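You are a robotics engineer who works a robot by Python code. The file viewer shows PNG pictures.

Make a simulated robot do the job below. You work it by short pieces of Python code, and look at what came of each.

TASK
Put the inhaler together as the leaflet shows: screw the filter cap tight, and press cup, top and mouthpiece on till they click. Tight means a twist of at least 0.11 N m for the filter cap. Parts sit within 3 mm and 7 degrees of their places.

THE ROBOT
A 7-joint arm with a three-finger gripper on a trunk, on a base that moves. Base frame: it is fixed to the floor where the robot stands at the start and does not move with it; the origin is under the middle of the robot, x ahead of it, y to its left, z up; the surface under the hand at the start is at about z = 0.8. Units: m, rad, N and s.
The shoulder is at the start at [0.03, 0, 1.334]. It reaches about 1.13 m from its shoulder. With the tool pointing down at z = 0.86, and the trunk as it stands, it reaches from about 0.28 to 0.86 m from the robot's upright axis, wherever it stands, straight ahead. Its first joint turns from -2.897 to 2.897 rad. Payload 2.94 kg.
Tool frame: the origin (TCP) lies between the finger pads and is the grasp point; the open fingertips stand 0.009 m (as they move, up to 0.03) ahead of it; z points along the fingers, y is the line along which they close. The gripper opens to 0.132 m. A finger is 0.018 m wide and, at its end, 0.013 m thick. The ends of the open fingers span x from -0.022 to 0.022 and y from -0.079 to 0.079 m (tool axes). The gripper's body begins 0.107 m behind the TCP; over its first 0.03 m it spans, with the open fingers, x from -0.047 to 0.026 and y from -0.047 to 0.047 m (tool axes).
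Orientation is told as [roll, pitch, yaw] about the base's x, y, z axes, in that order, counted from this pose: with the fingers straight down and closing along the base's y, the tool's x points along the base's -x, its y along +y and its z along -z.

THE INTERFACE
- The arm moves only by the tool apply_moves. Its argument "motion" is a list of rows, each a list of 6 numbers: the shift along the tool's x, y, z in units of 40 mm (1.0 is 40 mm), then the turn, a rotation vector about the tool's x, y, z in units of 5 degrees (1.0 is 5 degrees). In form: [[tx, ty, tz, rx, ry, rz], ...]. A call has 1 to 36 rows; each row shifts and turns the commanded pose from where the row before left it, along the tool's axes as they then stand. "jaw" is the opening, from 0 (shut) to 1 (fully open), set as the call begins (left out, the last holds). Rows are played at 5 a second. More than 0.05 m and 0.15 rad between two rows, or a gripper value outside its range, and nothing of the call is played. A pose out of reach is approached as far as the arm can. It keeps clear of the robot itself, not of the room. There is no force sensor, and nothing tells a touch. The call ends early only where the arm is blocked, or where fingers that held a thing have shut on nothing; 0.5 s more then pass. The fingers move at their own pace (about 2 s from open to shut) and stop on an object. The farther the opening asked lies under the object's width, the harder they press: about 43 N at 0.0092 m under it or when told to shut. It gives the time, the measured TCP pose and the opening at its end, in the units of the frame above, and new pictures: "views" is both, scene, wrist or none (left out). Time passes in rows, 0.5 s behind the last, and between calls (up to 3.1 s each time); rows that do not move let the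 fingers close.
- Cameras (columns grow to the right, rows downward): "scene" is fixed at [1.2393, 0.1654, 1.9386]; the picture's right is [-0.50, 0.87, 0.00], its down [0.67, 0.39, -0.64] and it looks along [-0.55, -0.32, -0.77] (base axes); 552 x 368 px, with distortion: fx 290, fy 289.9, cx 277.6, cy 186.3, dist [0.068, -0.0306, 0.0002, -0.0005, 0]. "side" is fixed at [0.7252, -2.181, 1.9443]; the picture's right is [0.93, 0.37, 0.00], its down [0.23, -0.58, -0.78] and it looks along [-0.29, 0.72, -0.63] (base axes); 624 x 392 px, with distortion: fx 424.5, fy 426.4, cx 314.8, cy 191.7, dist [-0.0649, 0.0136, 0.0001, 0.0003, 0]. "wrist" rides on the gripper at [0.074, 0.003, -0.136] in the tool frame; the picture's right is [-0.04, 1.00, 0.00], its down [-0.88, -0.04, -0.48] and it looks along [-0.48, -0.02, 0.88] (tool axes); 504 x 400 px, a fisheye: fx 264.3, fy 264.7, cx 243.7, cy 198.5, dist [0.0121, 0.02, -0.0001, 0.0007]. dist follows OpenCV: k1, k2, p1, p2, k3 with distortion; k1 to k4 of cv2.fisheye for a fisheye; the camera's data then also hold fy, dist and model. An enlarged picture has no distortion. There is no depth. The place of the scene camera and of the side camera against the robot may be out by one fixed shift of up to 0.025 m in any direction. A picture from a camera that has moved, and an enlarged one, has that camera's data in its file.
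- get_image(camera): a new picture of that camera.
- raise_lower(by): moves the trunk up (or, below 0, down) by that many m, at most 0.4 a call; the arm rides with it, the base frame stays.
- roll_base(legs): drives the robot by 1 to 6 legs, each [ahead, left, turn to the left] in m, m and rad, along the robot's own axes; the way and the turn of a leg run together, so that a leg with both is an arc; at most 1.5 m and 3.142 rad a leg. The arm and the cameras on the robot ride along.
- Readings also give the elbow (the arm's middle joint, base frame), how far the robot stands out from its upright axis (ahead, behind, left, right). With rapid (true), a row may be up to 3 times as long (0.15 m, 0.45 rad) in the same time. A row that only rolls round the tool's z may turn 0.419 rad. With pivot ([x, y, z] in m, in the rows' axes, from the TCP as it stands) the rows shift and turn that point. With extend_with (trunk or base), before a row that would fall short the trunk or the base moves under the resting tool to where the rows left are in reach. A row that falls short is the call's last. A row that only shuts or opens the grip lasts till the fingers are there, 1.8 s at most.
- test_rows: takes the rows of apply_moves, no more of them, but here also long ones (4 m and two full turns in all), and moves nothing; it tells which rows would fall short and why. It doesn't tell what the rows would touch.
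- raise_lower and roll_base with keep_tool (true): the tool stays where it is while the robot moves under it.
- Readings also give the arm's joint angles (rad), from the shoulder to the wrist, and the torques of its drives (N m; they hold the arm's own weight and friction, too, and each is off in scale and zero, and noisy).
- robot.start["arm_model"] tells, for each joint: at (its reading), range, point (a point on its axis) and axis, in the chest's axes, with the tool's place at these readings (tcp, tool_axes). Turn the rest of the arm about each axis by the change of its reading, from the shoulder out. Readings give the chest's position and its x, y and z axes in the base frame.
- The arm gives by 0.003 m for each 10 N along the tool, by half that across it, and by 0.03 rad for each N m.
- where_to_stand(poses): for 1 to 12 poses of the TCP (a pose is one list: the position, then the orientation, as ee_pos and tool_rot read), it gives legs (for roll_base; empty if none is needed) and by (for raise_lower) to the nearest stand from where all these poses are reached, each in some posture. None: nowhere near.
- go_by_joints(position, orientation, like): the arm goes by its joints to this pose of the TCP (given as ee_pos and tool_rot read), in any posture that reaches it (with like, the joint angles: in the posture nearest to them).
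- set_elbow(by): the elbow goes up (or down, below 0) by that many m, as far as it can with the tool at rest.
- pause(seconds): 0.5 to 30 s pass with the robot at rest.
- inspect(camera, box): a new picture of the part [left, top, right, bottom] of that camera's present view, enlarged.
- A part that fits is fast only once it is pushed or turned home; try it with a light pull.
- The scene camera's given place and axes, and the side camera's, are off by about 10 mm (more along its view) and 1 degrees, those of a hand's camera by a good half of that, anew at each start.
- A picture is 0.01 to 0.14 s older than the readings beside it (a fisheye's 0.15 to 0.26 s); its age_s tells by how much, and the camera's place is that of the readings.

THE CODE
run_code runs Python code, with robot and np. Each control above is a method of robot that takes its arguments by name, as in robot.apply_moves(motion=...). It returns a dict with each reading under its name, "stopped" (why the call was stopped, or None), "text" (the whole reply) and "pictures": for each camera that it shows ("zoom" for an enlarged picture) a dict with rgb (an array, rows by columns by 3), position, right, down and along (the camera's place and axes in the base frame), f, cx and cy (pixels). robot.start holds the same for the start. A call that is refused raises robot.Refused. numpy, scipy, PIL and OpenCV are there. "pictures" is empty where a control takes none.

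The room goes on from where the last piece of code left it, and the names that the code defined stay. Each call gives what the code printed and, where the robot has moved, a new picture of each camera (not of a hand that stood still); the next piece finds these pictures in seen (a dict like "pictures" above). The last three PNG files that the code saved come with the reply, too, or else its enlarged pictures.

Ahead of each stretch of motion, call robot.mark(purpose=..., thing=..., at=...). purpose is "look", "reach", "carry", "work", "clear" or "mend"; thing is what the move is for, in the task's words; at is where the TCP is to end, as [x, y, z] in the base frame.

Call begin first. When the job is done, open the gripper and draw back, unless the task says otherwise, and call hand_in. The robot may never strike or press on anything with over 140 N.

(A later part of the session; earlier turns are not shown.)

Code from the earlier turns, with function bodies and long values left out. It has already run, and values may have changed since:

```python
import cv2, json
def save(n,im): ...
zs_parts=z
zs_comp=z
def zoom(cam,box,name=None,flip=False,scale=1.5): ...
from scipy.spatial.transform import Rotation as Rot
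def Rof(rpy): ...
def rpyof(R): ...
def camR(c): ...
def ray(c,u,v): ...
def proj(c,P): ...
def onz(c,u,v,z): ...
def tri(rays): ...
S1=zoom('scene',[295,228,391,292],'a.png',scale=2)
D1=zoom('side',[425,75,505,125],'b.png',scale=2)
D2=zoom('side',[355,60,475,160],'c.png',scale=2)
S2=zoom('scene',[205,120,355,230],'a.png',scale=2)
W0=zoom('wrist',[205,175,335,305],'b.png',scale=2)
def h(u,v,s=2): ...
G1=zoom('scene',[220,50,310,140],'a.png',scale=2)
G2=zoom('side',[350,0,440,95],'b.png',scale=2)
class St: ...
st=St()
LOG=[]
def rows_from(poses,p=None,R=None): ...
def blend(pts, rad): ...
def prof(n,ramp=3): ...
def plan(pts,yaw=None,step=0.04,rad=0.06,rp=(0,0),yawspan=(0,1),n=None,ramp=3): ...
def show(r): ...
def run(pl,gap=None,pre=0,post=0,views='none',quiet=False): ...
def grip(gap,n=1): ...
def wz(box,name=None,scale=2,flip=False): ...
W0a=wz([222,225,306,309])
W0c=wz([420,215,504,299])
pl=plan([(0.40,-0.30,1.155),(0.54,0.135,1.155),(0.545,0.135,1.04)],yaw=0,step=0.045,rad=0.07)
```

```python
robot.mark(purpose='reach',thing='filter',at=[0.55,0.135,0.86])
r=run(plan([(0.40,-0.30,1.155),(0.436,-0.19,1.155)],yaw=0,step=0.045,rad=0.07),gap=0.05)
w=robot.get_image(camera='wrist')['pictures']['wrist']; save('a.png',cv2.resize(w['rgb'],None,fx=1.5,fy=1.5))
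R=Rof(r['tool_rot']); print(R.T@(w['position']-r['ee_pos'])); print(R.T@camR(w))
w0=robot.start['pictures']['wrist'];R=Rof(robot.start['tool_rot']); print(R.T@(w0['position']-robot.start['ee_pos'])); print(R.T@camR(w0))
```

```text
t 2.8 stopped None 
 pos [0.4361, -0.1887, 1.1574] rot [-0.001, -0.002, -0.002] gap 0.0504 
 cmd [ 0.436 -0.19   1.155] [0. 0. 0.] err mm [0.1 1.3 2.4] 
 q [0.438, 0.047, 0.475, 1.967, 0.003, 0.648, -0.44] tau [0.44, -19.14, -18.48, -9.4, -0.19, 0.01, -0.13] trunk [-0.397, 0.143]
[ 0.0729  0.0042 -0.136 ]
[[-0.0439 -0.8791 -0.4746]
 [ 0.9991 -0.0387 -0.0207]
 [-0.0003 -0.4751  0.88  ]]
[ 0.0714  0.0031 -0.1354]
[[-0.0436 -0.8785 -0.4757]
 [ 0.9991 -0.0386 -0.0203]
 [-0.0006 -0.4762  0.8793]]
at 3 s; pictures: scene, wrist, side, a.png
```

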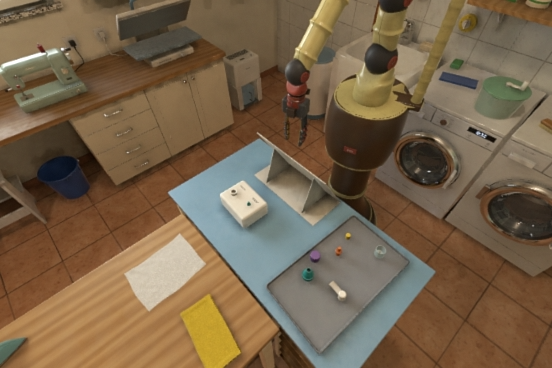

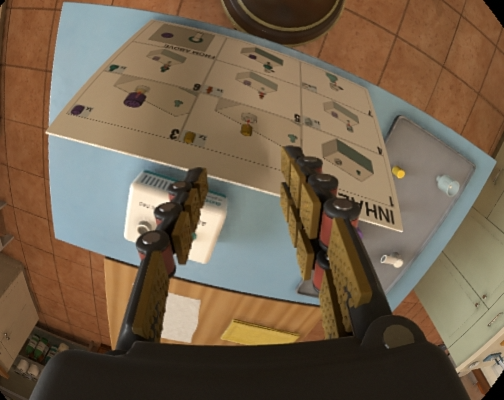

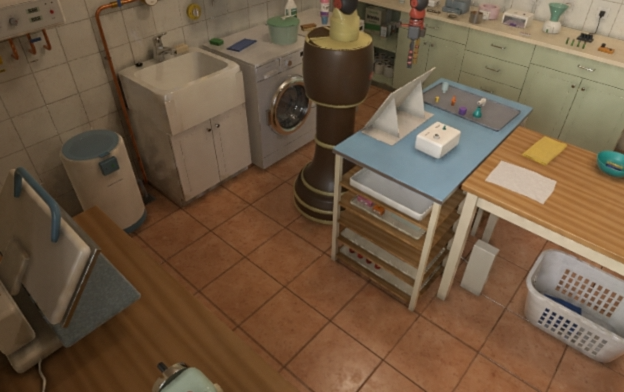

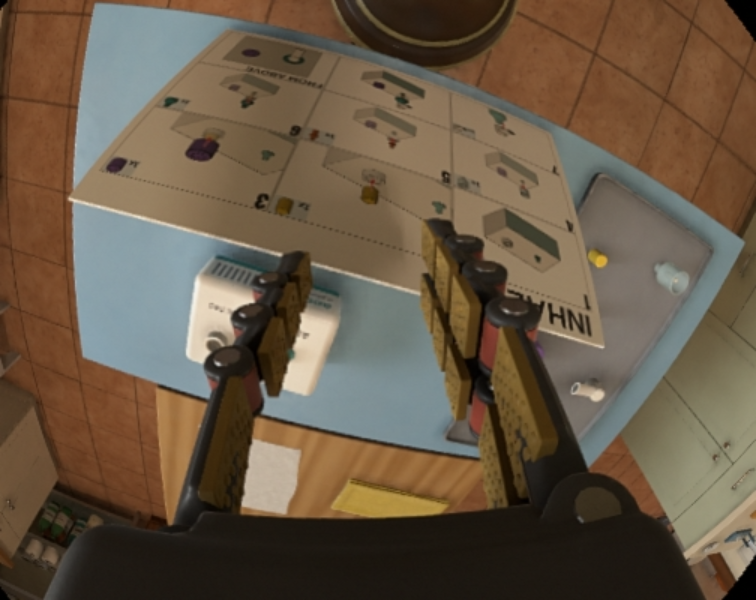

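```python
W1L=wz([140,10,380,250],'a.png',2,True)
W1a=wz([380,145,476,241],'b.png')
W1b=wz([110,180,194,264])
W1c=wz([30,95,114,179])
W1d=wz([350,215,434,299])
W1e=wz([125,5,225,105])
W1f=wz([205,20,315,130])
G3=zoom('scene',[250,70,346,160]); G4=zoom('side',[370,0,466,75])
save('c.png',np.vstack([np.hstack([W1b['rgb'],W1c['rgb']]),np.hstack([W1d['rgb'],W1e['rgb']])]))
```

```text
at 3 s; pictures: a.png, b.png, c.png
```

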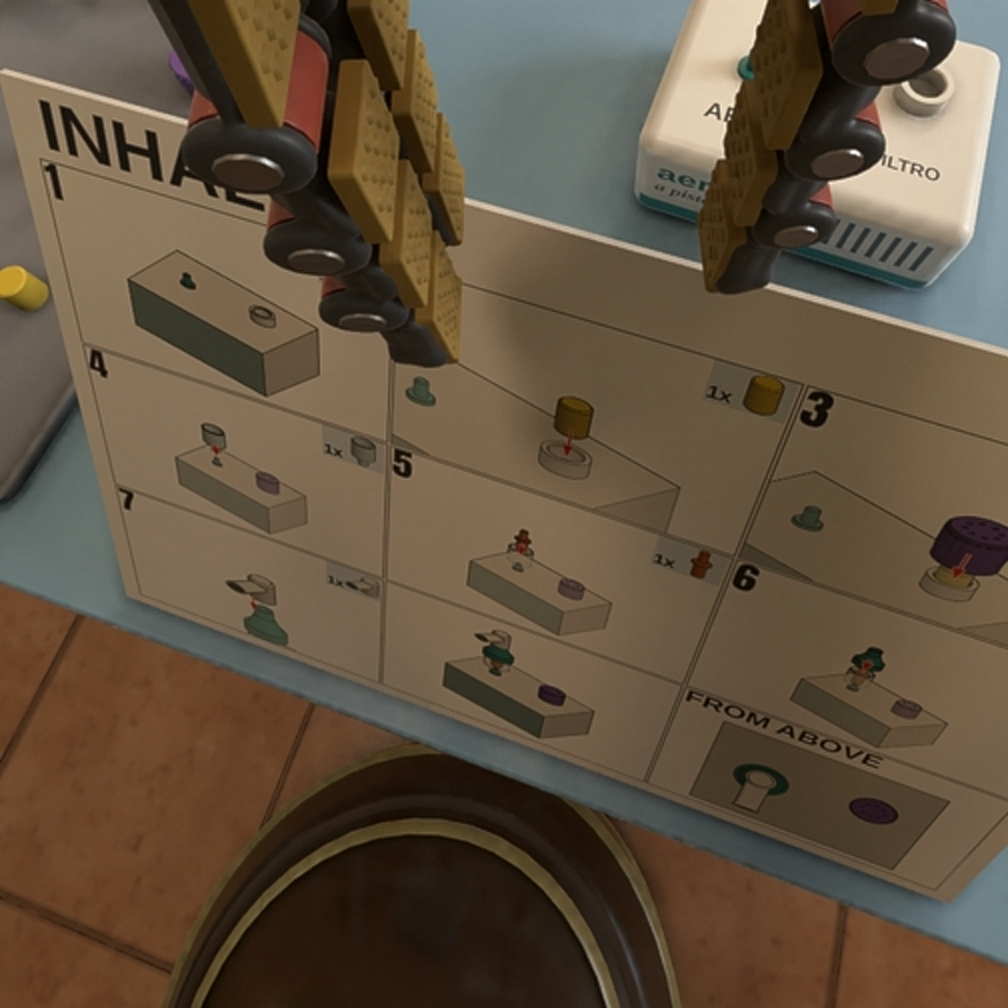

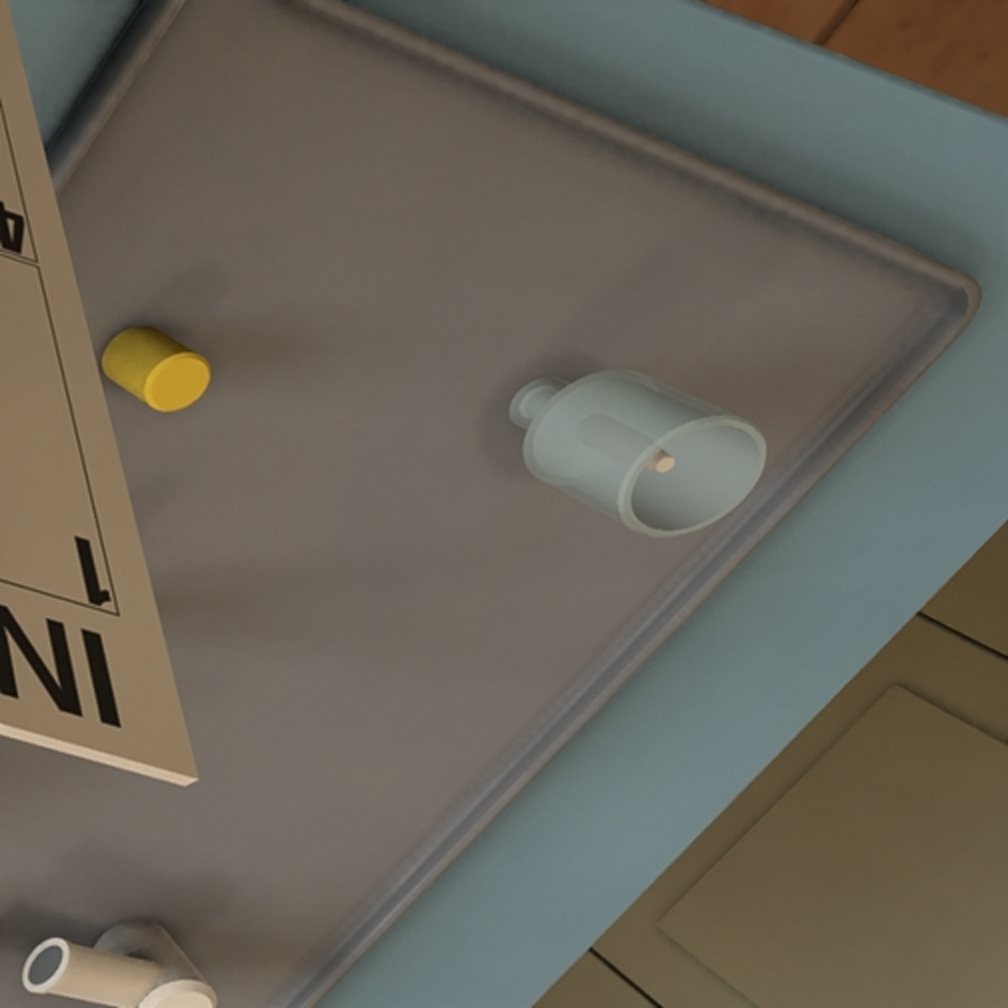

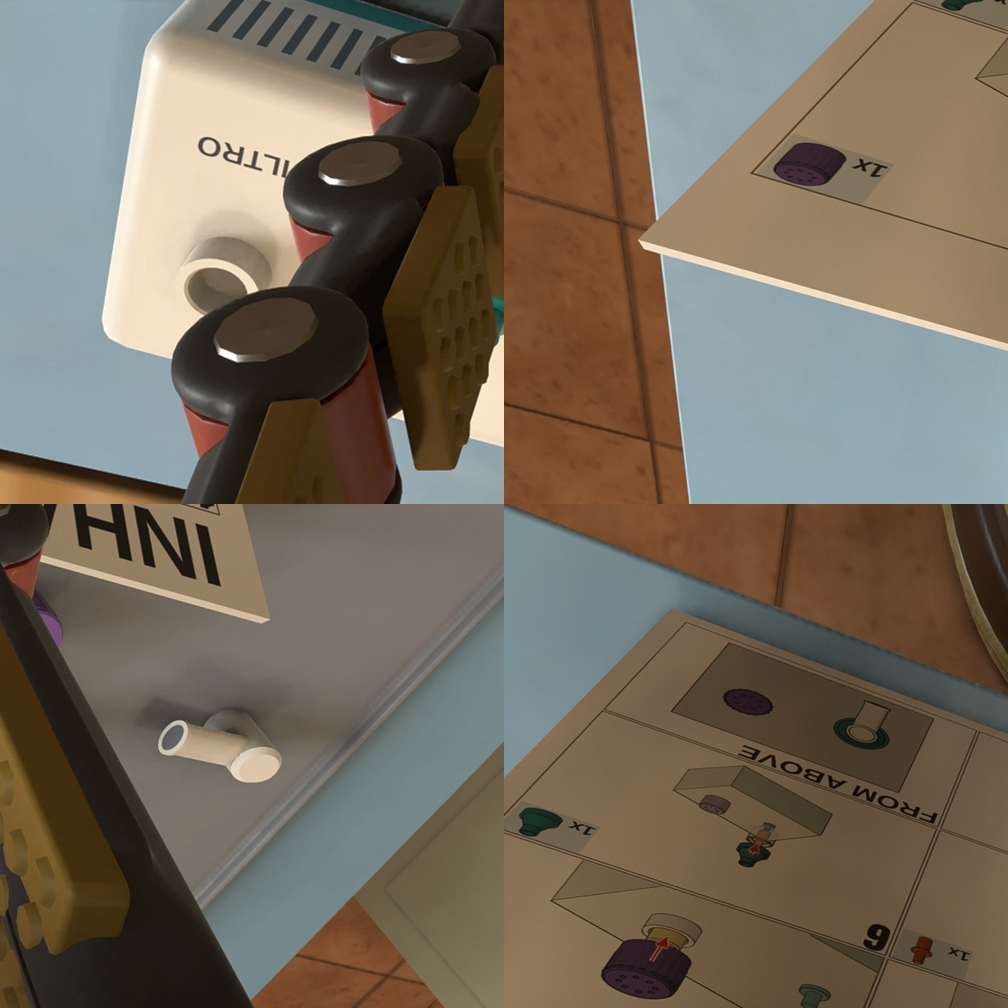

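```python
# rectify the FROM ABOVE panel
src=np.float32([[906-504,789-504],[672-504,712-504],[719-504,644-504],[932-504,717-504]])
H=cv2.getPerspectiveTransform(src,np.float32([[40,40],[40+660,40],[700,40+480],[40,520]]))
save('a.png',cv2.warpPerspective(W1e['rgb'],H,(740,560),flags=cv2.INTER_CUBIC))
print('leafL',tri([ray(W0c,401,274),ray(W1d,269,619-504)]))
print('leafR',tri([ray(W0,*h(105,97)),ray(W1c,639-504,240)]))
print('sock',tri([ray(W0,*h(262,666)),ray(W1b,219,288)]))
print('cup',tri([ray(W0c,416,84),ray(W1a,*h(692,475))]))
for z in (.83,.84,.85,.86): print(onz(W1a,*h(178,382),z))
```

```text
leafL (array([0.5464, 0.0063, 1.0576]), [0.0002, 0.0002])
leafR (array([ 0.3984, -0.3958,  1.0641]), [0.0009, 0.0009])
sock (array([ 0.6395, -0.3922,  0.8971]), [0.0012, 0.0012])
cup (array([0.5986, 0.2897, 0.8519]), [0.0005, 0.0005])
[0.5703 0.1421 0.83  ]
[0.5658 0.1351 0.84  ]
[0.5613 0.128  0.85  ]
[0.5568 0.121  0.86  ]
at 3 s; pictures: a.png
```

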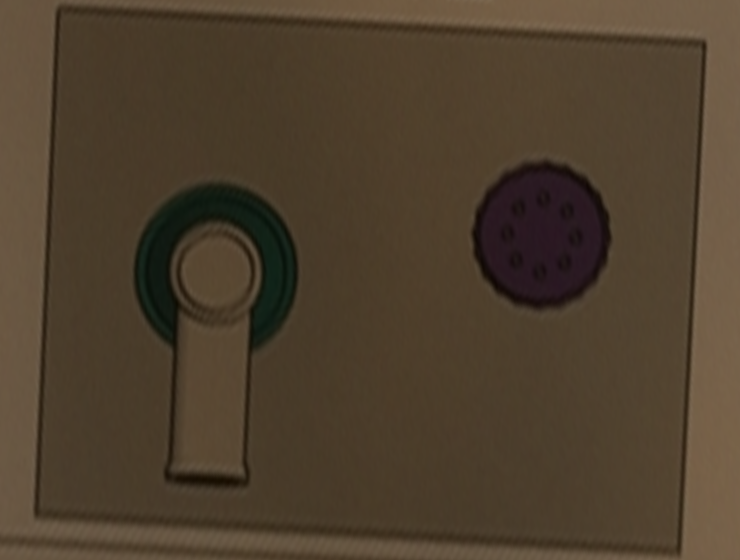

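```python
robot.mark(purpose='reach',thing='filter',at=[0.57,0.142,0.85])
r=run(plan([(0.565,0.142,1.145),(0.568,0.142,0.99)],yaw=0,step=0.045,rad=0.07))
def wpic(name='a.png'):
    w=robot.get_image(camera='wrist')['pictures']['wrist']
    R=Rof(st.last['tool_rot']); print('mount',R.T@(w['position']-st.last['ee_pos']), 'vs cmd',st.R.T@(w['position']-st.p))
    if name: save(name,w['rgb'][:8,:8].copy())
    return w
w=wpic()
```

```text
t 6.6 stopped None 
 pos [0.5675, 0.1427, 0.9897] rot [-0.003, -0.002, -0.002] gap 0.0504 
 cmd [0.568 0.142 0.99 ] [0. 0. 0.] err mm [-0.5  0.7 -0.3] 
 q [-0.258, 0.49, 0.553, 1.613, -0.002, 0.48, 0.262] tau [0.54, -28.48, -19.28, -7.84, -0.03, -0.22, -0.13] trunk [-0.397, 0.143]
mount [ 0.0721  0.0037 -0.1358] vs cmd [ 0.0729  0.005  -0.1353]
at 7 s; pictures: scene, wrist, side, a.png
```

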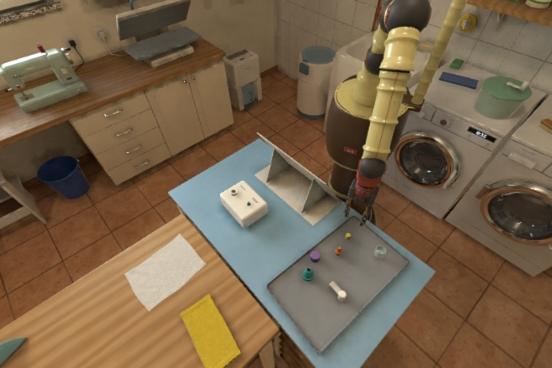

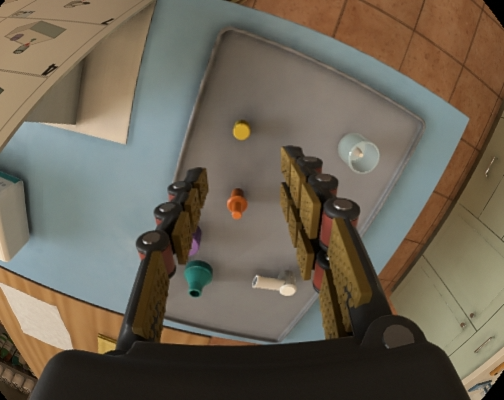

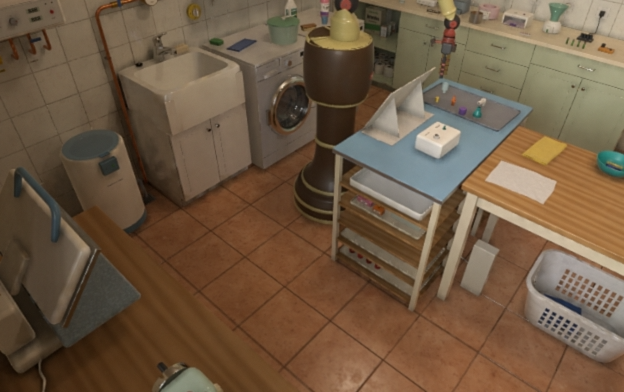

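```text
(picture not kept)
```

```python
def wc(u,v,s=84,name=None,scale=2):
    u=int(np.clip(u-s/2,0,504-s)); v=int(np.clip(v-s/2,0,400-s)); return wz([u,v,u+s,v+s],name,scale)
def mosaic(name,L):
    ims=[l['rgb'] if isinstance(l,dict) else l for l in L]
    if len(ims)%2: ims.append(np.zeros_like(ims[0]))
    save(name,np.vstack([np.hstack(ims[i:i+2]) for i in range(0,len(ims),2)]))
W2a=wc(241,130);W2b=wc(358,152);W2c=wc(237,203);W2d=wc(200,272);W2e=wc(275,283);W2f=wc(126,143);W2g=wc(462,118)
W2h=wc(190,190);W2i=wc(300,180)
mosaic('a.png',[W2a,W2b,W2c,W2d]);mosaic('b.png',[W2e,W2f,W2h,W2i])
G5=zoom('scene',[315,180,411,244]); G6=zoom('side',[400,30,504,95])
save('c.png',cv2.resize(np.vstack([np.pad(G5['rgb'],((0,0),(0,72),(0,0))),G6['rgb']]),None,fx=1.5,fy=1.5,interpolation=cv2.INTER_CUBIC))
```

```text
at 7 s; pictures: a.png, b.png, c.png
```

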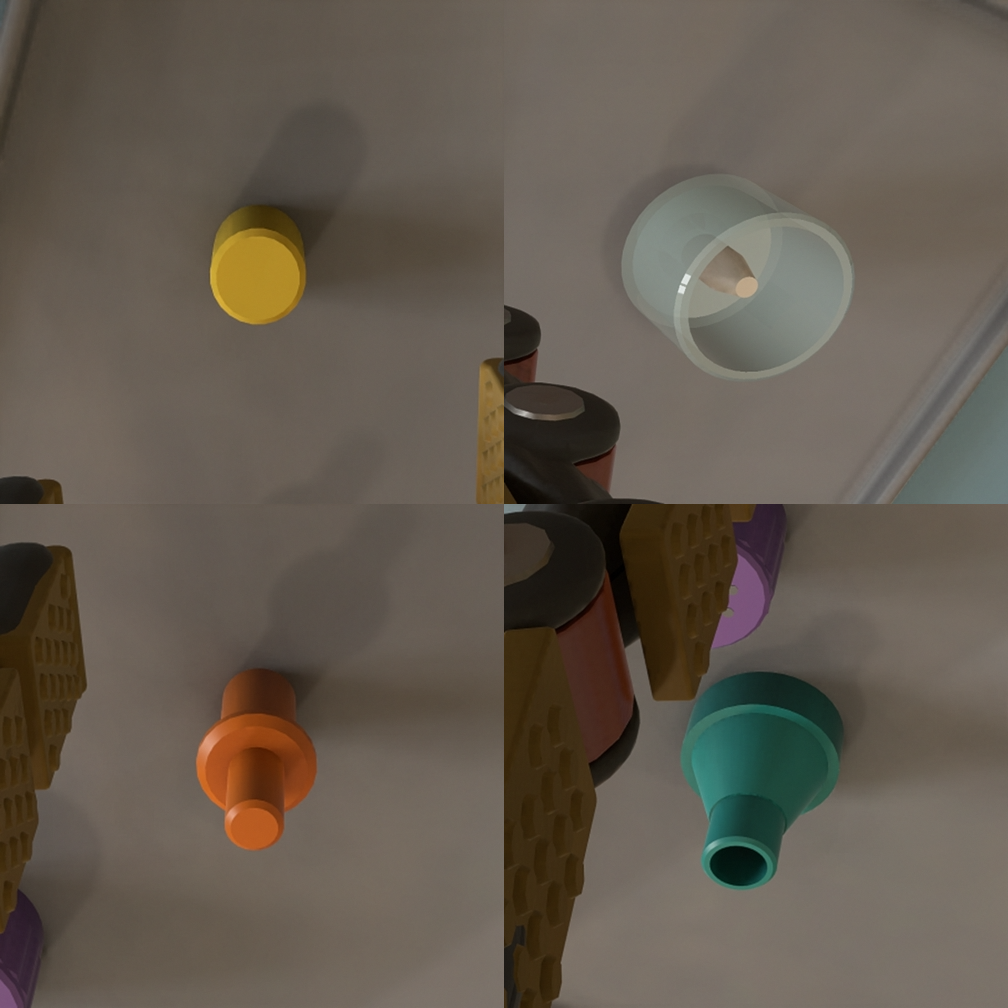

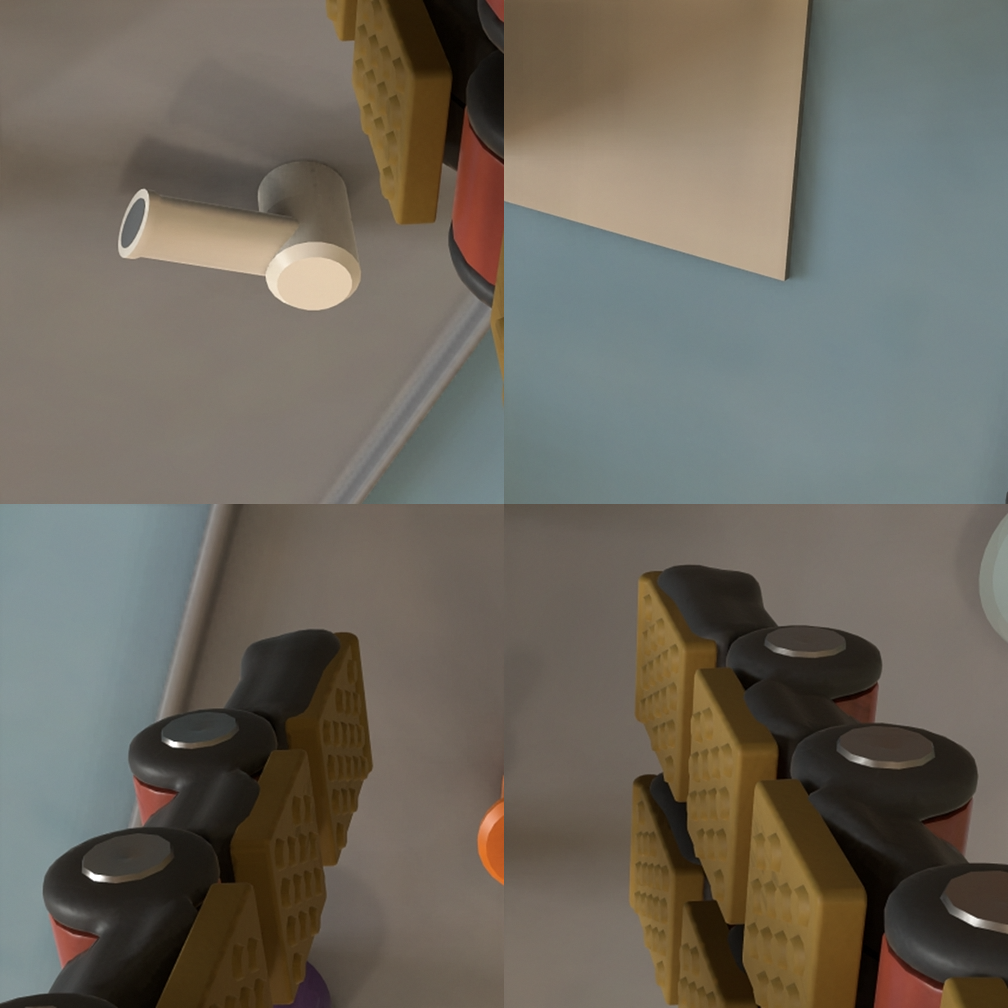

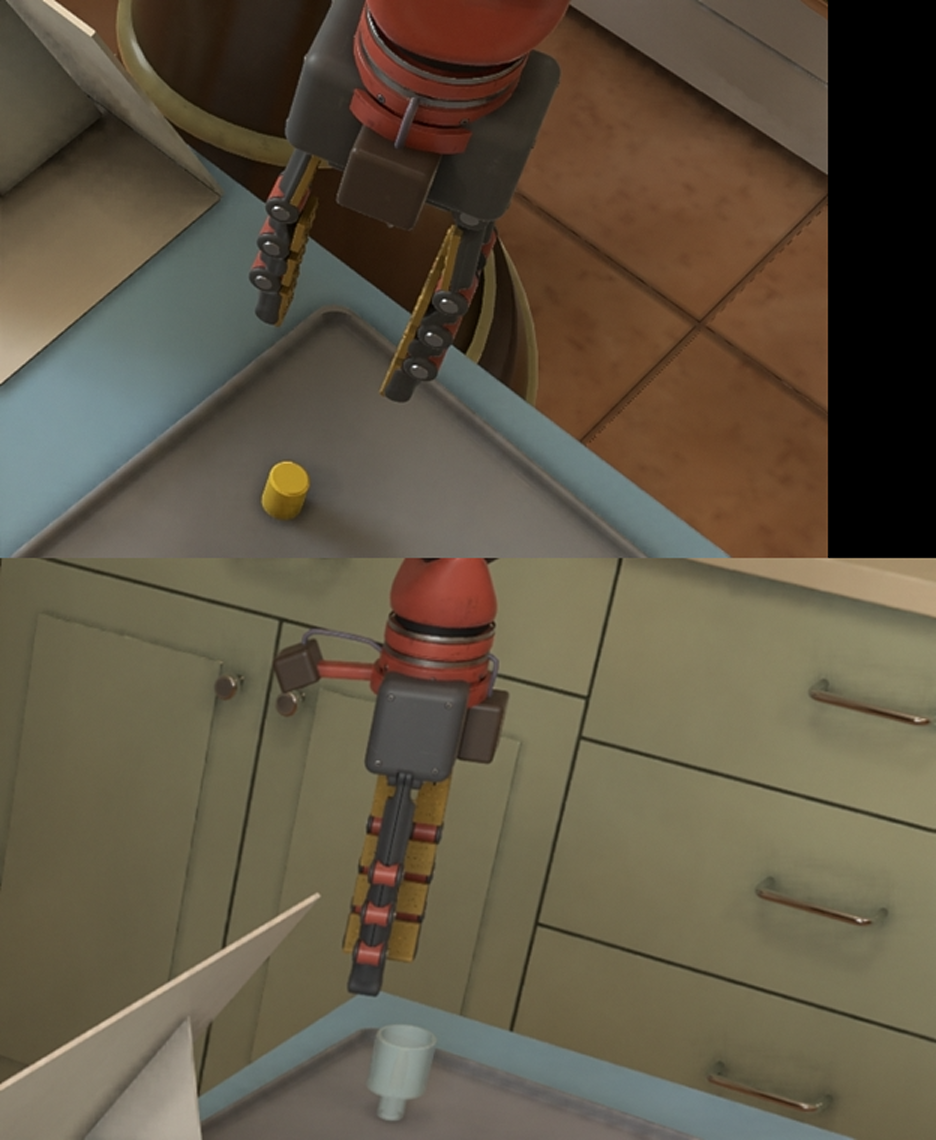

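```python
from scipy.optimize import least_squares
from scipy.ndimage import map_coordinates, gaussian_filter
for z in (S1,S2,zs_parts,zs_comp,G1,G3,G5): z['cam']='scene'
for z in (D1,D2,G2,G4,G6): z['cam']='side'
G1['k']=G2['k']=0;G3['k']=G4['k']=1;G5['k']=G6['k']=2
def orth(M): U,_,V=np.linalg.svd(M); return U@V
Mp=np.array([0.0735,0.0033,-0.136]); MR=orth(np.array([[-0.0437,-0.8788,-0.4752],[0.9991,-0.0386,-0.0205],[-0.0004,-0.4757,0.8796]]))
POSE={}
def regpose(z):
    Rc=orth(camR(z))@MR.T; pc=z['position']-Rc@Mp
    POSE[z['k']]=((pc+z['ee'])/2,orth(Rc+z['R']))
for z in (W0,W1a,W2a): regpose(z)
OBS=[]  # (name, img, u, v)
def ob(n,z,u,v,s=1): 
    u,v=h(u,v,s); OBS.append((n,z,u,v))
for n,a,b in [('filter',(615,86),(192,357)),('orange',(515,236),(455,337)),('cap',(234,316),(591,514)),('top',(156,487),(835,501)),('cup',(988,252),(324,141))]:
    ob(n,S1,*a,2);ob(n,D1,*b,2)
ob('mouth',zs_parts,265.5,290);ob('mouth',D1,908,377,2);ob('mouth',W1d,258,764-504);ob('mouth',W2e,314,283)
ob('sock',zs_comp,210,123);ob('sock',D2,788,584,2);ob('sock',W0,262,666,2);ob('sock',W1b,219,288)
ob('noz',zs_comp,295,184);ob('noz',D2,849,514,2);ob('noz',W0,631,728,2)
ob('leafR',S2,397,82,2);ob('leafR',D2,432,268,2);ob('leafR',W0,105,97,2);ob('leafR',W1c,639-504,240)
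ob('leafL',S2,863,429,2);ob('leafL',D2,780,58,2);ob('leafL',W0c,401,274);ob('leafL',W1d,269,619-504)
ob('baseR',S2,378,371,2);ob('baseR',D2,441,664,2)
ob('baseL',S2,775,714,2);ob('baseL',D1,139,618,2);ob('baseL',W2f,785-504,279)
ob('cup',W0c,416,84);ob('cup',W1a,692,475,2);ob('cup',W2b,764-504,296)
ob('jet',S1,982,265,2);ob('jet',W1a,665,463,2);ob('jet',W2b,747-504,287)
ob('filter',W1a,179,383,2);ob('filter',W2a,258,277)
ob('orange',W2c,254,828-504);ob('top',W2d,738.5-504,864-504)
# tool-fixed points: (img,u,v,xcentre,side(+1/-1 half width),ysign,gap)
TOBS=[(W2h,357,637-504,0,1,-1,.0504),(W2h,372,770-504,0,-1,-1,.0504),(W2i,136,73,.013,1,1,.0504),(W2i,133,211,.013,-1,1,.0504),(W2i,130,277,-.013,1,1,.0504),(W2i,126,391,-.013,-1,1,.0504),
 (G5,*h(280,325,1.5),0,-1,-1,.0504),(G5,*h(380,393,1.5),-.013,-1,1,.0504),(G6,*h(343,949-558,1.5),.013,1,1,.0504),(G6,*h(415,961-558,1.5),-.013,-1,1,.0504),
 (G2,*h(636,623),-.013,-1,1,.132),(G1,*h(621,655),-.013,-1,1,.132),(G1,*h(419,568),0,-1,-1,.132)]
CAL={'scene':np.zeros(6),'side':np.zeros(6),'wrist':np.zeros(6),'pose':{}}
def toolpose(k,cal=None):
    cal=cal or CAL; p,R=POSE[k]; d=cal['pose'].get(k,np.zeros(6))
    return p+d[:3],Rot.from_rotvec(d[3:]).as_matrix()@R
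def cc(z,cal=None,tool=False):
    cal=cal or CAL; d=cal[z['cam']]; c={k:v for k,v in z.items()}
    if z['cam']=='wrist':
        if z['k'] not in POSE: regpose(z)
        p,R=(np.zeros(3),np.eye(3)) if tool else toolpose(z['k'],cal)
        c['position']=p+R@(Mp+d[:3]); C=R@Rot.from_rotvec(d[3:]).as_matrix()@MR
    else:
        c['position']=z['position']+d[:3]; C=Rot.from_rotvec(d[3:]).as_matrix()@orth(camR(z))
    c['right'],c['down'],c['along']=C.T; return c
LM={}
def BA(verbose=True):
    global CAL,ZT
    names=sorted({o[0] for o in OBS}); ks=sorted({o[1]['k'] for o in OBS if o[1]['cam']=='wrist'}|{t[0]['k'] for t in TOBS})
    for n in names:
        if n not in LM: LM[n]=tri([ray(cc(z),u,v) for m,z,u,v in OBS if m==n])[0]
    def un(x):
        cal={'scene':x[:6],'side':x[6:12],'wrist':x[12:18],'pose':{k:x[20+6*i:26+6*i] for i,k in enumerate(ks)}}
        o=20+6*len(ks); return cal,{n:x[o+3*i:o+3*i+3] for i,n in enumerate(names)},x[18],x[19]
    def f(x,rep=False):
        cal,L,zt,hw=un(x); res=[]; C={}
        def g(z):
            if id(z) not in C: C[id(z)]=cc(z,cal)
            return C[id(z)]
        for n,z,u,v in OBS:
            e=proj(g(z),L[n])-[u,v]; res+=list(e/(0.7 if z['cam']!='wrist' else 1.0))
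            if rep and np.abs(e).max()>1.5: print(n,z['cam'],z.get('k'),e)
        for z,u,v,xc,sx,sy,gap in TOBS:
            p,R=toolpose(z['k'],cal); e=proj(g(z),p+R@np.array([xc+sx*hw,sy*gap/2,0.009 if gap>.13 else zt]))-[u,v]; res+=list(e/(1.2 if z['cam']!='wrist' else 4))
            if rep and np.abs(e).max()>1.5: print('tool',z['cam'],z['k'],e)
        res+=list((x[:3]+x[6:9])/2/.02)+list((x[:3]-x[6:9])/.02)+list(x[3:6]/.015)+list(x[9:12]/.015)+list(x[12:15]/.005)+list(x[15:18]/.008)+[(zt-.028)/.003,(hw-.009)/.001]
        for k in ks: res+=list(cal['pose'][k][:3]/.0008)+list(cal['pose'][k][3:]/.002)
        return np.array(res)
    x0=np.r_[CAL['scene'],CAL['side'],CAL['wrist'],.028,.009,np.concatenate([CAL['pose'].get(k,np.zeros(6)) for k in ks]),np.concatenate([LM[n] for n in names])]
    s=least_squares(f,x0,x_scale=.001,loss='soft_l1',f_scale=2,max_nfev=15)
    CAL,L,ZT,hw=un(s.x); LM.update(L)
    if verbose:
        f(s.x,True); sd=np.sqrt(np.diag(np.linalg.inv(s.jac.T@s.jac))); cs,Ls,zs,_=un(sd)
        print('cost',s.cost,len(s.fun)-len(s.x),'zt',ZT,zs,'hw',hw)
        for k in ('scene','side','wrist'): print(k,CAL[k],cs[k])
        for k in ks[-6:]: print(k,CAL['pose'][k])
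        for n in names: print(n,L[n],Ls[n]*1000)
BA()
save('a.png',np.zeros((8,8,3),np.uint8))
```

```text
filter scene None [1.8521 3.2673]
filter side None [ 2.384  -4.0572]
orange scene None [0.4391 2.0861]
orange side None [-1.4239 -1.8469]
cap scene None [-9.5356 -5.8181]
top scene None [-1.9637  0.1309]
top side None [-4.3582  0.189 ]
cup scene None [-7.0715  0.909 ]
cup side None [-1.7422 -2.2956]
mouth scene None [-5.5391  0.0809]
mouth side None [-4.4283 -0.5817]
mouth wrist 1 [-2.0347 -1.3022]
mouth wrist 2 [3.0544 0.7139]
sock scene None [ 8.2911 -2.3512]
sock side None [4.6536 2.1807]
sock wrist 0 [ 0.7352 -3.0059]
sock wrist 1 [-0.9399  1.5191]
noz scene None [ 1.9736 -6.2053]
noz side None [3.0017 1.1869]
noz wrist 0 [-9.1273 -0.1879]
leafR scene None [10.5669 -0.0953]
leafR side None [4.8582 3.5411]
leafL scene None [ 0.7928 -4.2878]
leafL wrist 0 [-0.2963  4.3656]
leafL wrist 1 [-23.872   -0.7991]
baseR scene None [-4.0613 -9.7495]
baseR side None [1.0992 3.0644]
baseL scene None [1.6193 2.9854]
baseL side None [3.3784 0.4112]
cup wrist 0 [2.7396 0.3776]
jet scene None [ -8.4879 -10.7992]
jet wrist 1 [9.389  1.8617]
filter wrist 2 [-3.4196 -0.3496]
top wrist 2 [2.433  0.1641]
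tool wrist 2 [21.5804  4.4473]
tool wrist 2 [20.4779 -3.5313]
tool wrist 2 [4.671  7.1953]
tool wrist 2 [3.7649 2.6923]
tool wrist 2 [4.8896 0.7879]
tool wrist 2 [5.4692 3.6842]
tool scene 2 [ 1.714  26.5231]
tool scene 2 [-0.1605 28.1465]
tool side 2 [ 4.1837 16.0187]
tool side 2 [ 1.6791 15.0474]
tool side 0 [5.3637 8.6405]
tool scene 0 [16.6036  9.0324]
tool scene 0 [15.5595  5.6163]
cost 746.1583029518187 75 zt 0.027125743302742932 0.0025924869372001766 hw 0.008587459612028302
scene [ 0.0005  0.0042 -0.0032  0.0026 -0.0033 -0.0073] [0.0096 0.0092 0.0102 0.007  0.009  0.0056]
side [ 0.0014  0.0004 -0.001   0.0012 -0.0018  0.0008] [0.0112 0.0137 0.0121 0.0046 0.0066 0.0048]
wrist [ 0.0029 -0.0023 -0.0074 -0.0007  0.001  -0.001 ] [0.0014 0.001  0.0029 0.0044 0.0061 0.0044]
0 [-0.0028 -0.0026  0.0045  0.0028 -0.0001 -0.0003]
1 [-0.0013 -0.0045  0.0008 -0.0008  0.0011  0.0017]
2 [-0.0047 -0.0125  0.0017 -0.0015  0.0003 -0.0002]
baseL [ 0.5695 -0.0269  0.8193] [2.6782 3.6576 3.5865]
baseR [ 0.4319 -0.4334  0.8253] [3.4845 6.8265 6.708 ]
cap [0.709  0.0343 0.8589] [3.0025 6.7923 4.5274]
cup [0.5773 0.2551 0.8861] [2.884  5.0003 3.7792]
filter [0.5571 0.1258 0.8527] [2.7035 4.1749 3.8027]
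jet [0.575  0.2513 0.8862] [3.5661 5.6658 6.7182]
leafL [ 0.5261 -0.0216  1.084 ] [2.1316 3.7433 3.3386]
leafR [ 0.3933 -0.4009  1.0739] [1.6729 2.0197 3.2023]
mouth [0.8026 0.1877 0.8593] [3.632  4.8762 3.8881]
noz [ 0.6512 -0.3083  0.9168] [3.043  3.5864 3.7899]
orange [0.6461 0.1169 0.8796] [2.7961 4.1793 3.5142]
sock [ 0.631  -0.3958  0.9097] [2.7472 2.4293 3.7115]
top [0.7858 0.046  0.8733] [3.2915 4.1668 3.6998]
at 7 s; pictures: a.png
```

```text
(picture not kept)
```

```python
_ls=least_squares
def least_squares2(f,x0,**kw):
    s=_ls(f,x0,method='lm'); 
    for i in range(2):
        r=f(s.x); w=1/np.sqrt(np.sqrt(1+(r/2)**2)); s=_ls(lambda x:f(x)*w,s.x,method='lm')
    return s
least_squares=least_squares2
BA()
def nopic(): save('a.png',np.zeros((8,8,3),np.uint8))
nopic()
```

```text
tool wrist 2 [ 0.3243 -2.1611]
tool wrist 2 [-2.123   1.3965]
tool wrist 2 [-1.0365  8.568 ]
tool scene 2 [1.5347 0.9138]
tool side 2 [-2.353  -0.1059]
cost 23.369913065457496 75 zt 0.02938138491265513 0.0013462231080518376 hw 0.008680091483344678
scene [ 0.0178  0.0286 -0.0091 -0.0169 -0.0087 -0.0285] [0.0058 0.0046 0.005  0.0033 0.0058 0.0029]
side [ 0.0101  0.0062 -0.006  -0.0021 -0.0078  0.0019] [0.0054 0.006  0.0072 0.0029 0.0051 0.0025]
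wrist [ 0.0001 -0.0013  0.0007 -0.0022  0.0007 -0.0051] [0.0009 0.0005 0.0013 0.0028 0.005  0.0025]
0 [ 0.      0.0006  0.0006  0.0007  0.0004 -0.0016]
1 [-0.0001 -0.0009 -0.001  -0.0014 -0.0025  0.0009]
2 [0.     0.0002 0.0004 0.0006 0.0022 0.0008]
baseL [ 0.5796 -0.0158  0.8016] [1.3539 1.0087 1.5435]
baseR [ 0.4397 -0.4102  0.8033] [2.0053 1.5136 1.7565]
cap [0.7224 0.0546 0.8377] [1.2989 1.0495 1.8742]
cup [0.5898 0.2781 0.8612] [1.1471 1.1442 1.8165]
filter [0.568  0.1409 0.8295] [1.1666 0.9431 1.636 ]
jet [0.5906 0.2783 0.852 ] [1.1805 1.1567 1.8512]
leafL [ 0.5391 -0.0007  1.063 ] [0.7511 0.805  1.4555]
leafR [ 0.3984 -0.3959  1.0635] [0.8624 0.7999 1.2454]
mouth [0.8191 0.2046 0.8407] [1.4018 1.2191 2.1511]
noz [ 0.6601 -0.2973  0.9012] [1.3473 0.8954 1.7597]
orange [0.6599 0.1315 0.8598] [1.1173 0.9295 1.6909]
sock [ 0.6381 -0.3908  0.8978] [1.4719 0.9201 1.7754]
top [0.801  0.0591 0.8568] [1.2974 1.082  2.0611]
at 7 s; pictures: a.png
```

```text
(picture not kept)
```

```python
def circ(c0,r,ang,R=np.eye(3)): return np.array(c0)+(r*np.stack([np.cos(ang),np.sin(ang),0*ang],1))@R.T
def edges(c,c0,r,a0=0,a1=360,win=4,n=72,R=np.eye(3),thr=2):
    ang=np.radians(np.linspace(a0,a1,n)); P=proj(c,circ(c0,r,ang,R)); T=proj(c,circ(c0,r,ang+.01,R))-P
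    N=np.stack([T[:,1],-T[:,0]],1); N/=np.linalg.norm(N,axis=1)[:,None]
    im=gaussian_filter(c['rgb'].astype(float),(.8,.8,0)); s=np.arange(-win-1,win+1.01,.25); out=[]
    Hh,Ww=im.shape[:2]
    for p,nn in zip(P,N):
        q=p+s[:,None]*nn
        if q.min()<1 or q[:,0].max()>Ww-2 or q[:,1].max()>Hh-2: continue
        v=np.stack([map_coordinates(im[:,:,j],[q[:,1],q[:,0]],order=1) for j in range(3)],1)
        g=gaussian_filter(np.linalg.norm(np.gradient(v,axis=0),axis=1)*4,1.5); i=4+np.argmax(g[4:-4])
        if g[i]>thr and 4<i<len(s)-5: out.append(q[i])
    return np.array(out)
def rays(c,E): 
    d=np.c_[(E[:,0]-c['cx'])/c['f'],(E[:,1]-c['cy'])/c['f'],np.ones(len(E))]@camR(c).T; return d
def fitc(cs,c0,r,free='xyr',arcs=None,wins=(5,3,2),pr=True):
    cs=cs if isinstance(cs,list) else [cs]; x=np.r_[c0,r].astype(float); idx=['xyzr'.index(k) for k in free]
    arcs=arcs or [(0,360)]*len(cs)
    for w in wins:
        E=[edges(c,x[:3],x[3],*a,win=w) for c,a in zip(cs,arcs)]
        def f(y):
            xx=x.copy(); xx[idx]=y/1000; res=[]
            for c,e in zip(cs,E):
                if len(e)==0: continue
                d=rays(c,e); t=(xx[2]-c['position'][2])/d[:,2]; P=c['position']+d*t[:,None]
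                res+=list((np.linalg.norm(P[:,:2]-xx[:2],axis=1)-xx[3])*c['f']/np.abs(t))
            return np.array(res)
        s=_ls(f,x[idx]*1000,loss='cauchy',f_scale=w/4); x[idx]=s.x/1000
    if pr: print('  circle',x*1000,'n',len(s.fun),'med px',round(float(np.median(np.abs(s.fun))),2))
    return x
def over(c,circles,scale=2,crop=None,R=np.eye(3)):
    im=cv2.resize(c['rgb'],None,fx=scale,fy=scale,interpolation=cv2.INTER_CUBIC)
    for x in circles:
        P=(proj(c,circ(x[:3],x[3],np.linspace(0,2*np.pi,40,endpoint=False),R))+.5)*scale-.5
        for p in P: cv2.circle(im,(int(round(p[0]*16)),int(round(p[1]*16))),16,(255,0,0),-1,cv2.LINE_AA,4)
    if crop:
        m=(np.mean([proj(c,np.array(x[:3])) for x in circles],0)*scale).astype(int); im=np.pad(im,((crop,crop),(crop,crop),(0,0))); im=im[m[1]+crop//2:m[1]+crop//2+crop,m[0]+crop//2:m[0]+crop//2+crop]
    return im
c2=cc(W2a);c1=cc(W1a)
ft=fitc(c2,LM['filter'],.008); 
f1=fitc(c1,LM['filter'],.008)
c0=cc(W0a); so=fitc(c0,LM['sock'],.0145); si=fitc(c0,LM['sock'],.0105)
sb=fitc(c0,so[:3]-[0,0,.013],so[3],'z',[(120,240)])
sf=fitc(c0,si[:3]-[0,0,.013],si[3],'z',[(-40,40)])
def stack(c,prof_): return [np.r_[c[0],c[1],c[2]+dz,r] for dz,r in prof_]
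FP=[(0,ft[3]),(-.0015,.0094),(-.0245,.0094)]
mosaic('a.png',[over(c2,stack(ft,FP),3,504),over(c1,stack(f1,FP),6,504),over(c0,[so,si,sb,sf],4,504),over(cc(D1),stack(LM['filter'],FP),8,504)])
```

```text
circle [568.2049 140.8693 829.4912   8.4474] n 66 med px 0.02
  circle [568.1219 140.266  829.4912   9.6702] n 71 med px 0.15
  circle [ 638.8063 -390.9437  897.8123   14.9774] n 59 med px 0.05
  circle [ 637.8766 -390.9712  897.8123   10.4197] n 68 med px 0.16
  circle [ 638.8063 -390.9437  883.8364   14.9774] n 60 med px 0.05
  circle [ 637.8766 -390.9712  884.6899   10.4197] n 70 med px 0.32
at 7 s; pictures: a.png
```

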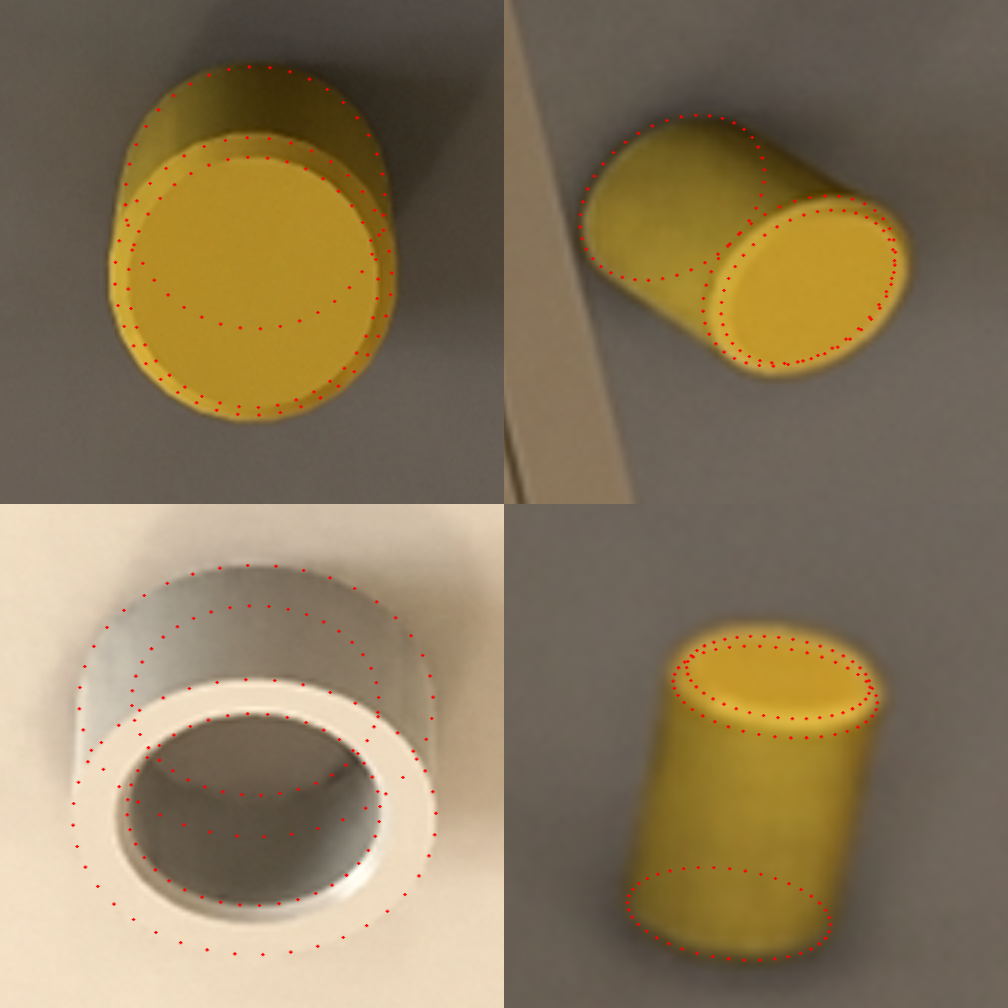

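```python
robot.mark(purpose='reach',thing='filter',at=[0.568,0.141,0.850])
print(toolpose(2)[0]-st.p, rpyof(toolpose(2)[1]))
r=run(plan([(0.568,0.140,0.8505)],step=0.035),gap=0.036)
w=wpic(None)
W3a=wc(245,180,110,'a.png')
def fz(cam,P,wd=92,name=None,scale=2):
    base=dict(robot.start['pictures'][cam]); base['cam']=cam; u,v=proj(cc(base),np.array(P,float)); Hh,Ww=base['rgb'].shape[:2]
    if cam=='side': wd=int(wd*104/92)
    ht=int(round(wd*Hh/Ww)); u=int(np.clip(u-wd/2,0,Ww-wd)); v=int(np.clip(v-ht/2,0,Hh-ht))
    z=zoom(cam,[u,v,u+wd,v+ht],name,scale=scale); z['cam']=cam; z['k']=len(LOG); return z
def both(P,name='b.png',scale=3,crop=560):
    a,b=fz('scene',P),fz('side',P)
    save(name,np.hstack([over(cc(z),[np.r_[P,0]],scale,crop) for z in (a,b)])); return a,b
G7,G8=both(LM['filter'])
c=cc(W3a); x=fitc(c,ft[:3],ft[3],'xyz',wins=(14,6,3,2)); p,R=toolpose(W3a['k']); print('in tool',R.T@(x[:3]-p)*1000)
```

```text
[ 0.0001  0.0012 -0.0001] [-0.0016  0.0006 -0.001 ]
t 8.4 stopped None 
 pos [0.5681, 0.1398, 0.8517] rot [-0.003, -0.001, -0.002] gap 0.0363 
 cmd [0.568  0.14   0.8505] [0. 0. 0.] err mm [ 0.1 -0.2  1.2] 
 q [-0.255, 0.747, 0.62, 1.452, -0.005, 0.318, 0.262] tau [-0.36, -30.17, -18.22, -6.13, -0.19, -0.16, -0.1] trunk [-0.397, 0.143]
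mount [ 0.0738  0.0043 -0.1348] vs cmd [ 0.0738  0.0047 -0.1359]
  circle [564.1948 142.4682 834.9619   8.4474] n 52 med px 0.35
in tool [ 3.7649  2.194  16.1085]
at 8 s; pictures: scene, wrist, side, a.png, b.png
```

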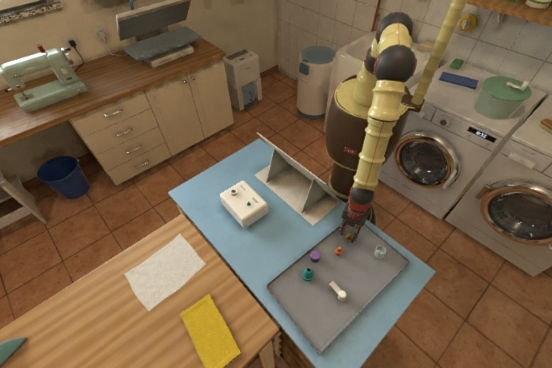

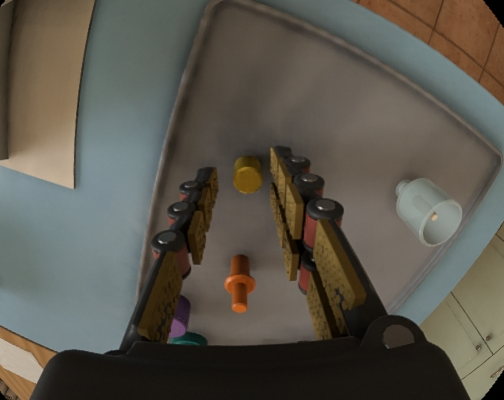

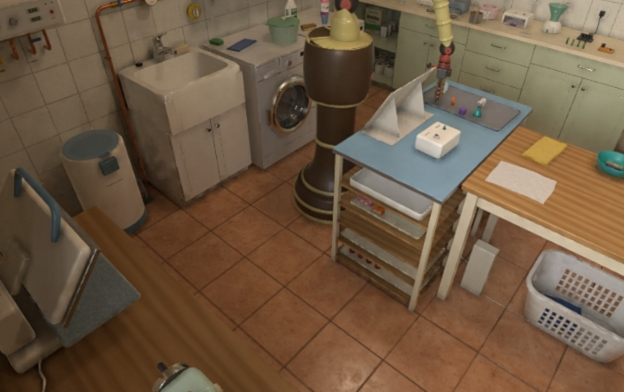

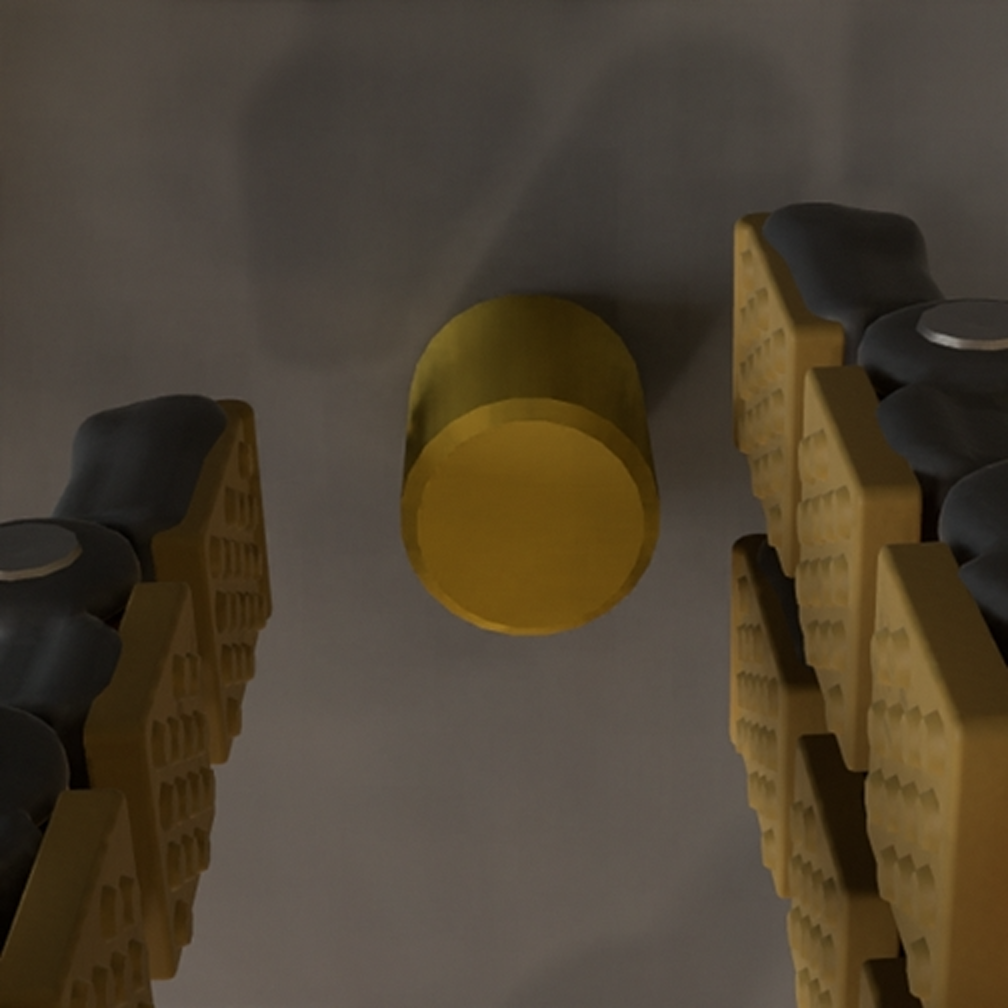

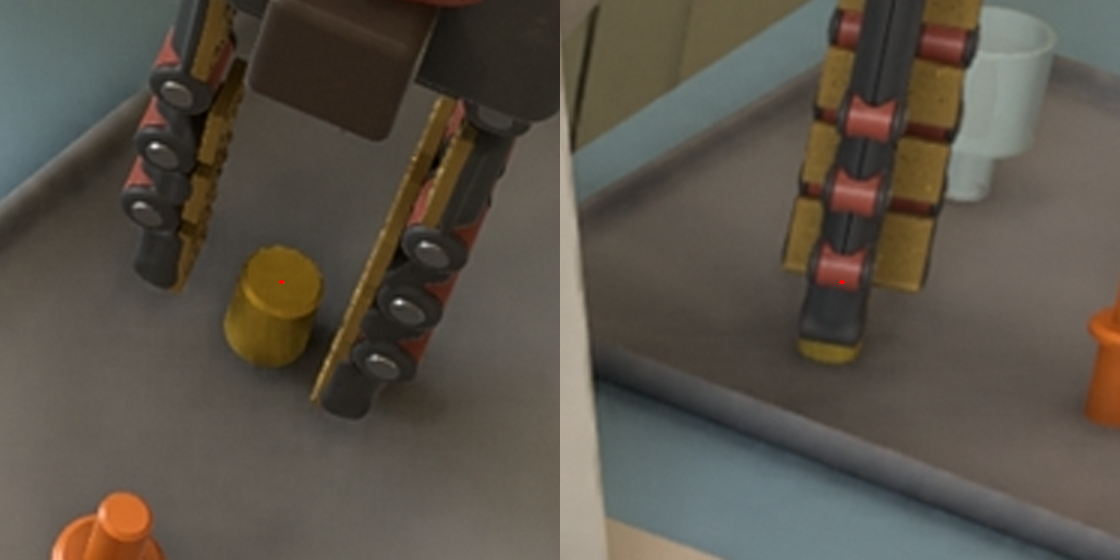

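```python
def fitpx(z,u,v,zz,r,free='xyz',s=1,**kw):
    c=cc(z); return fitc(c,onz(c,*h(u,v,s),zz),r,free,**kw)
def intool(z,x):
    p,R=toolpose(z['k']); return R.T@(np.array(x[:3])-p)
x=fitpx(W3a,530,523,.8295,ft[3],s=2,wins=(3,2,1.5)); print(intool(W3a,x)*1000)
ob('filter',W3a,*proj(cc(W3a),x[:3]))
W3b=wc(428,212,96);W3c=wc(240,283);W3d=wc(75,185)
for u,v,xc,sx,sy in [(254,405,0,1,-1),(270,612,0,-1,-1),(735,222,.013,1,1),(735,440,.013,-1,1),(732,546,-.013,1,1),(731,732,-.013,-1,1)]:
    TOBS.append((W3a,*h(u,v),xc,sx,sy,.0363))
mosaic('a.png',[W3b,W3c,W3d,over(cc(W3a),[x],3,504)])
```

```text
circle [566.8872 142.7294 828.4852   8.4474] n 64 med px 0.23
[ 1.0784  2.4804 22.5866]
at 8 s; pictures: a.png
```

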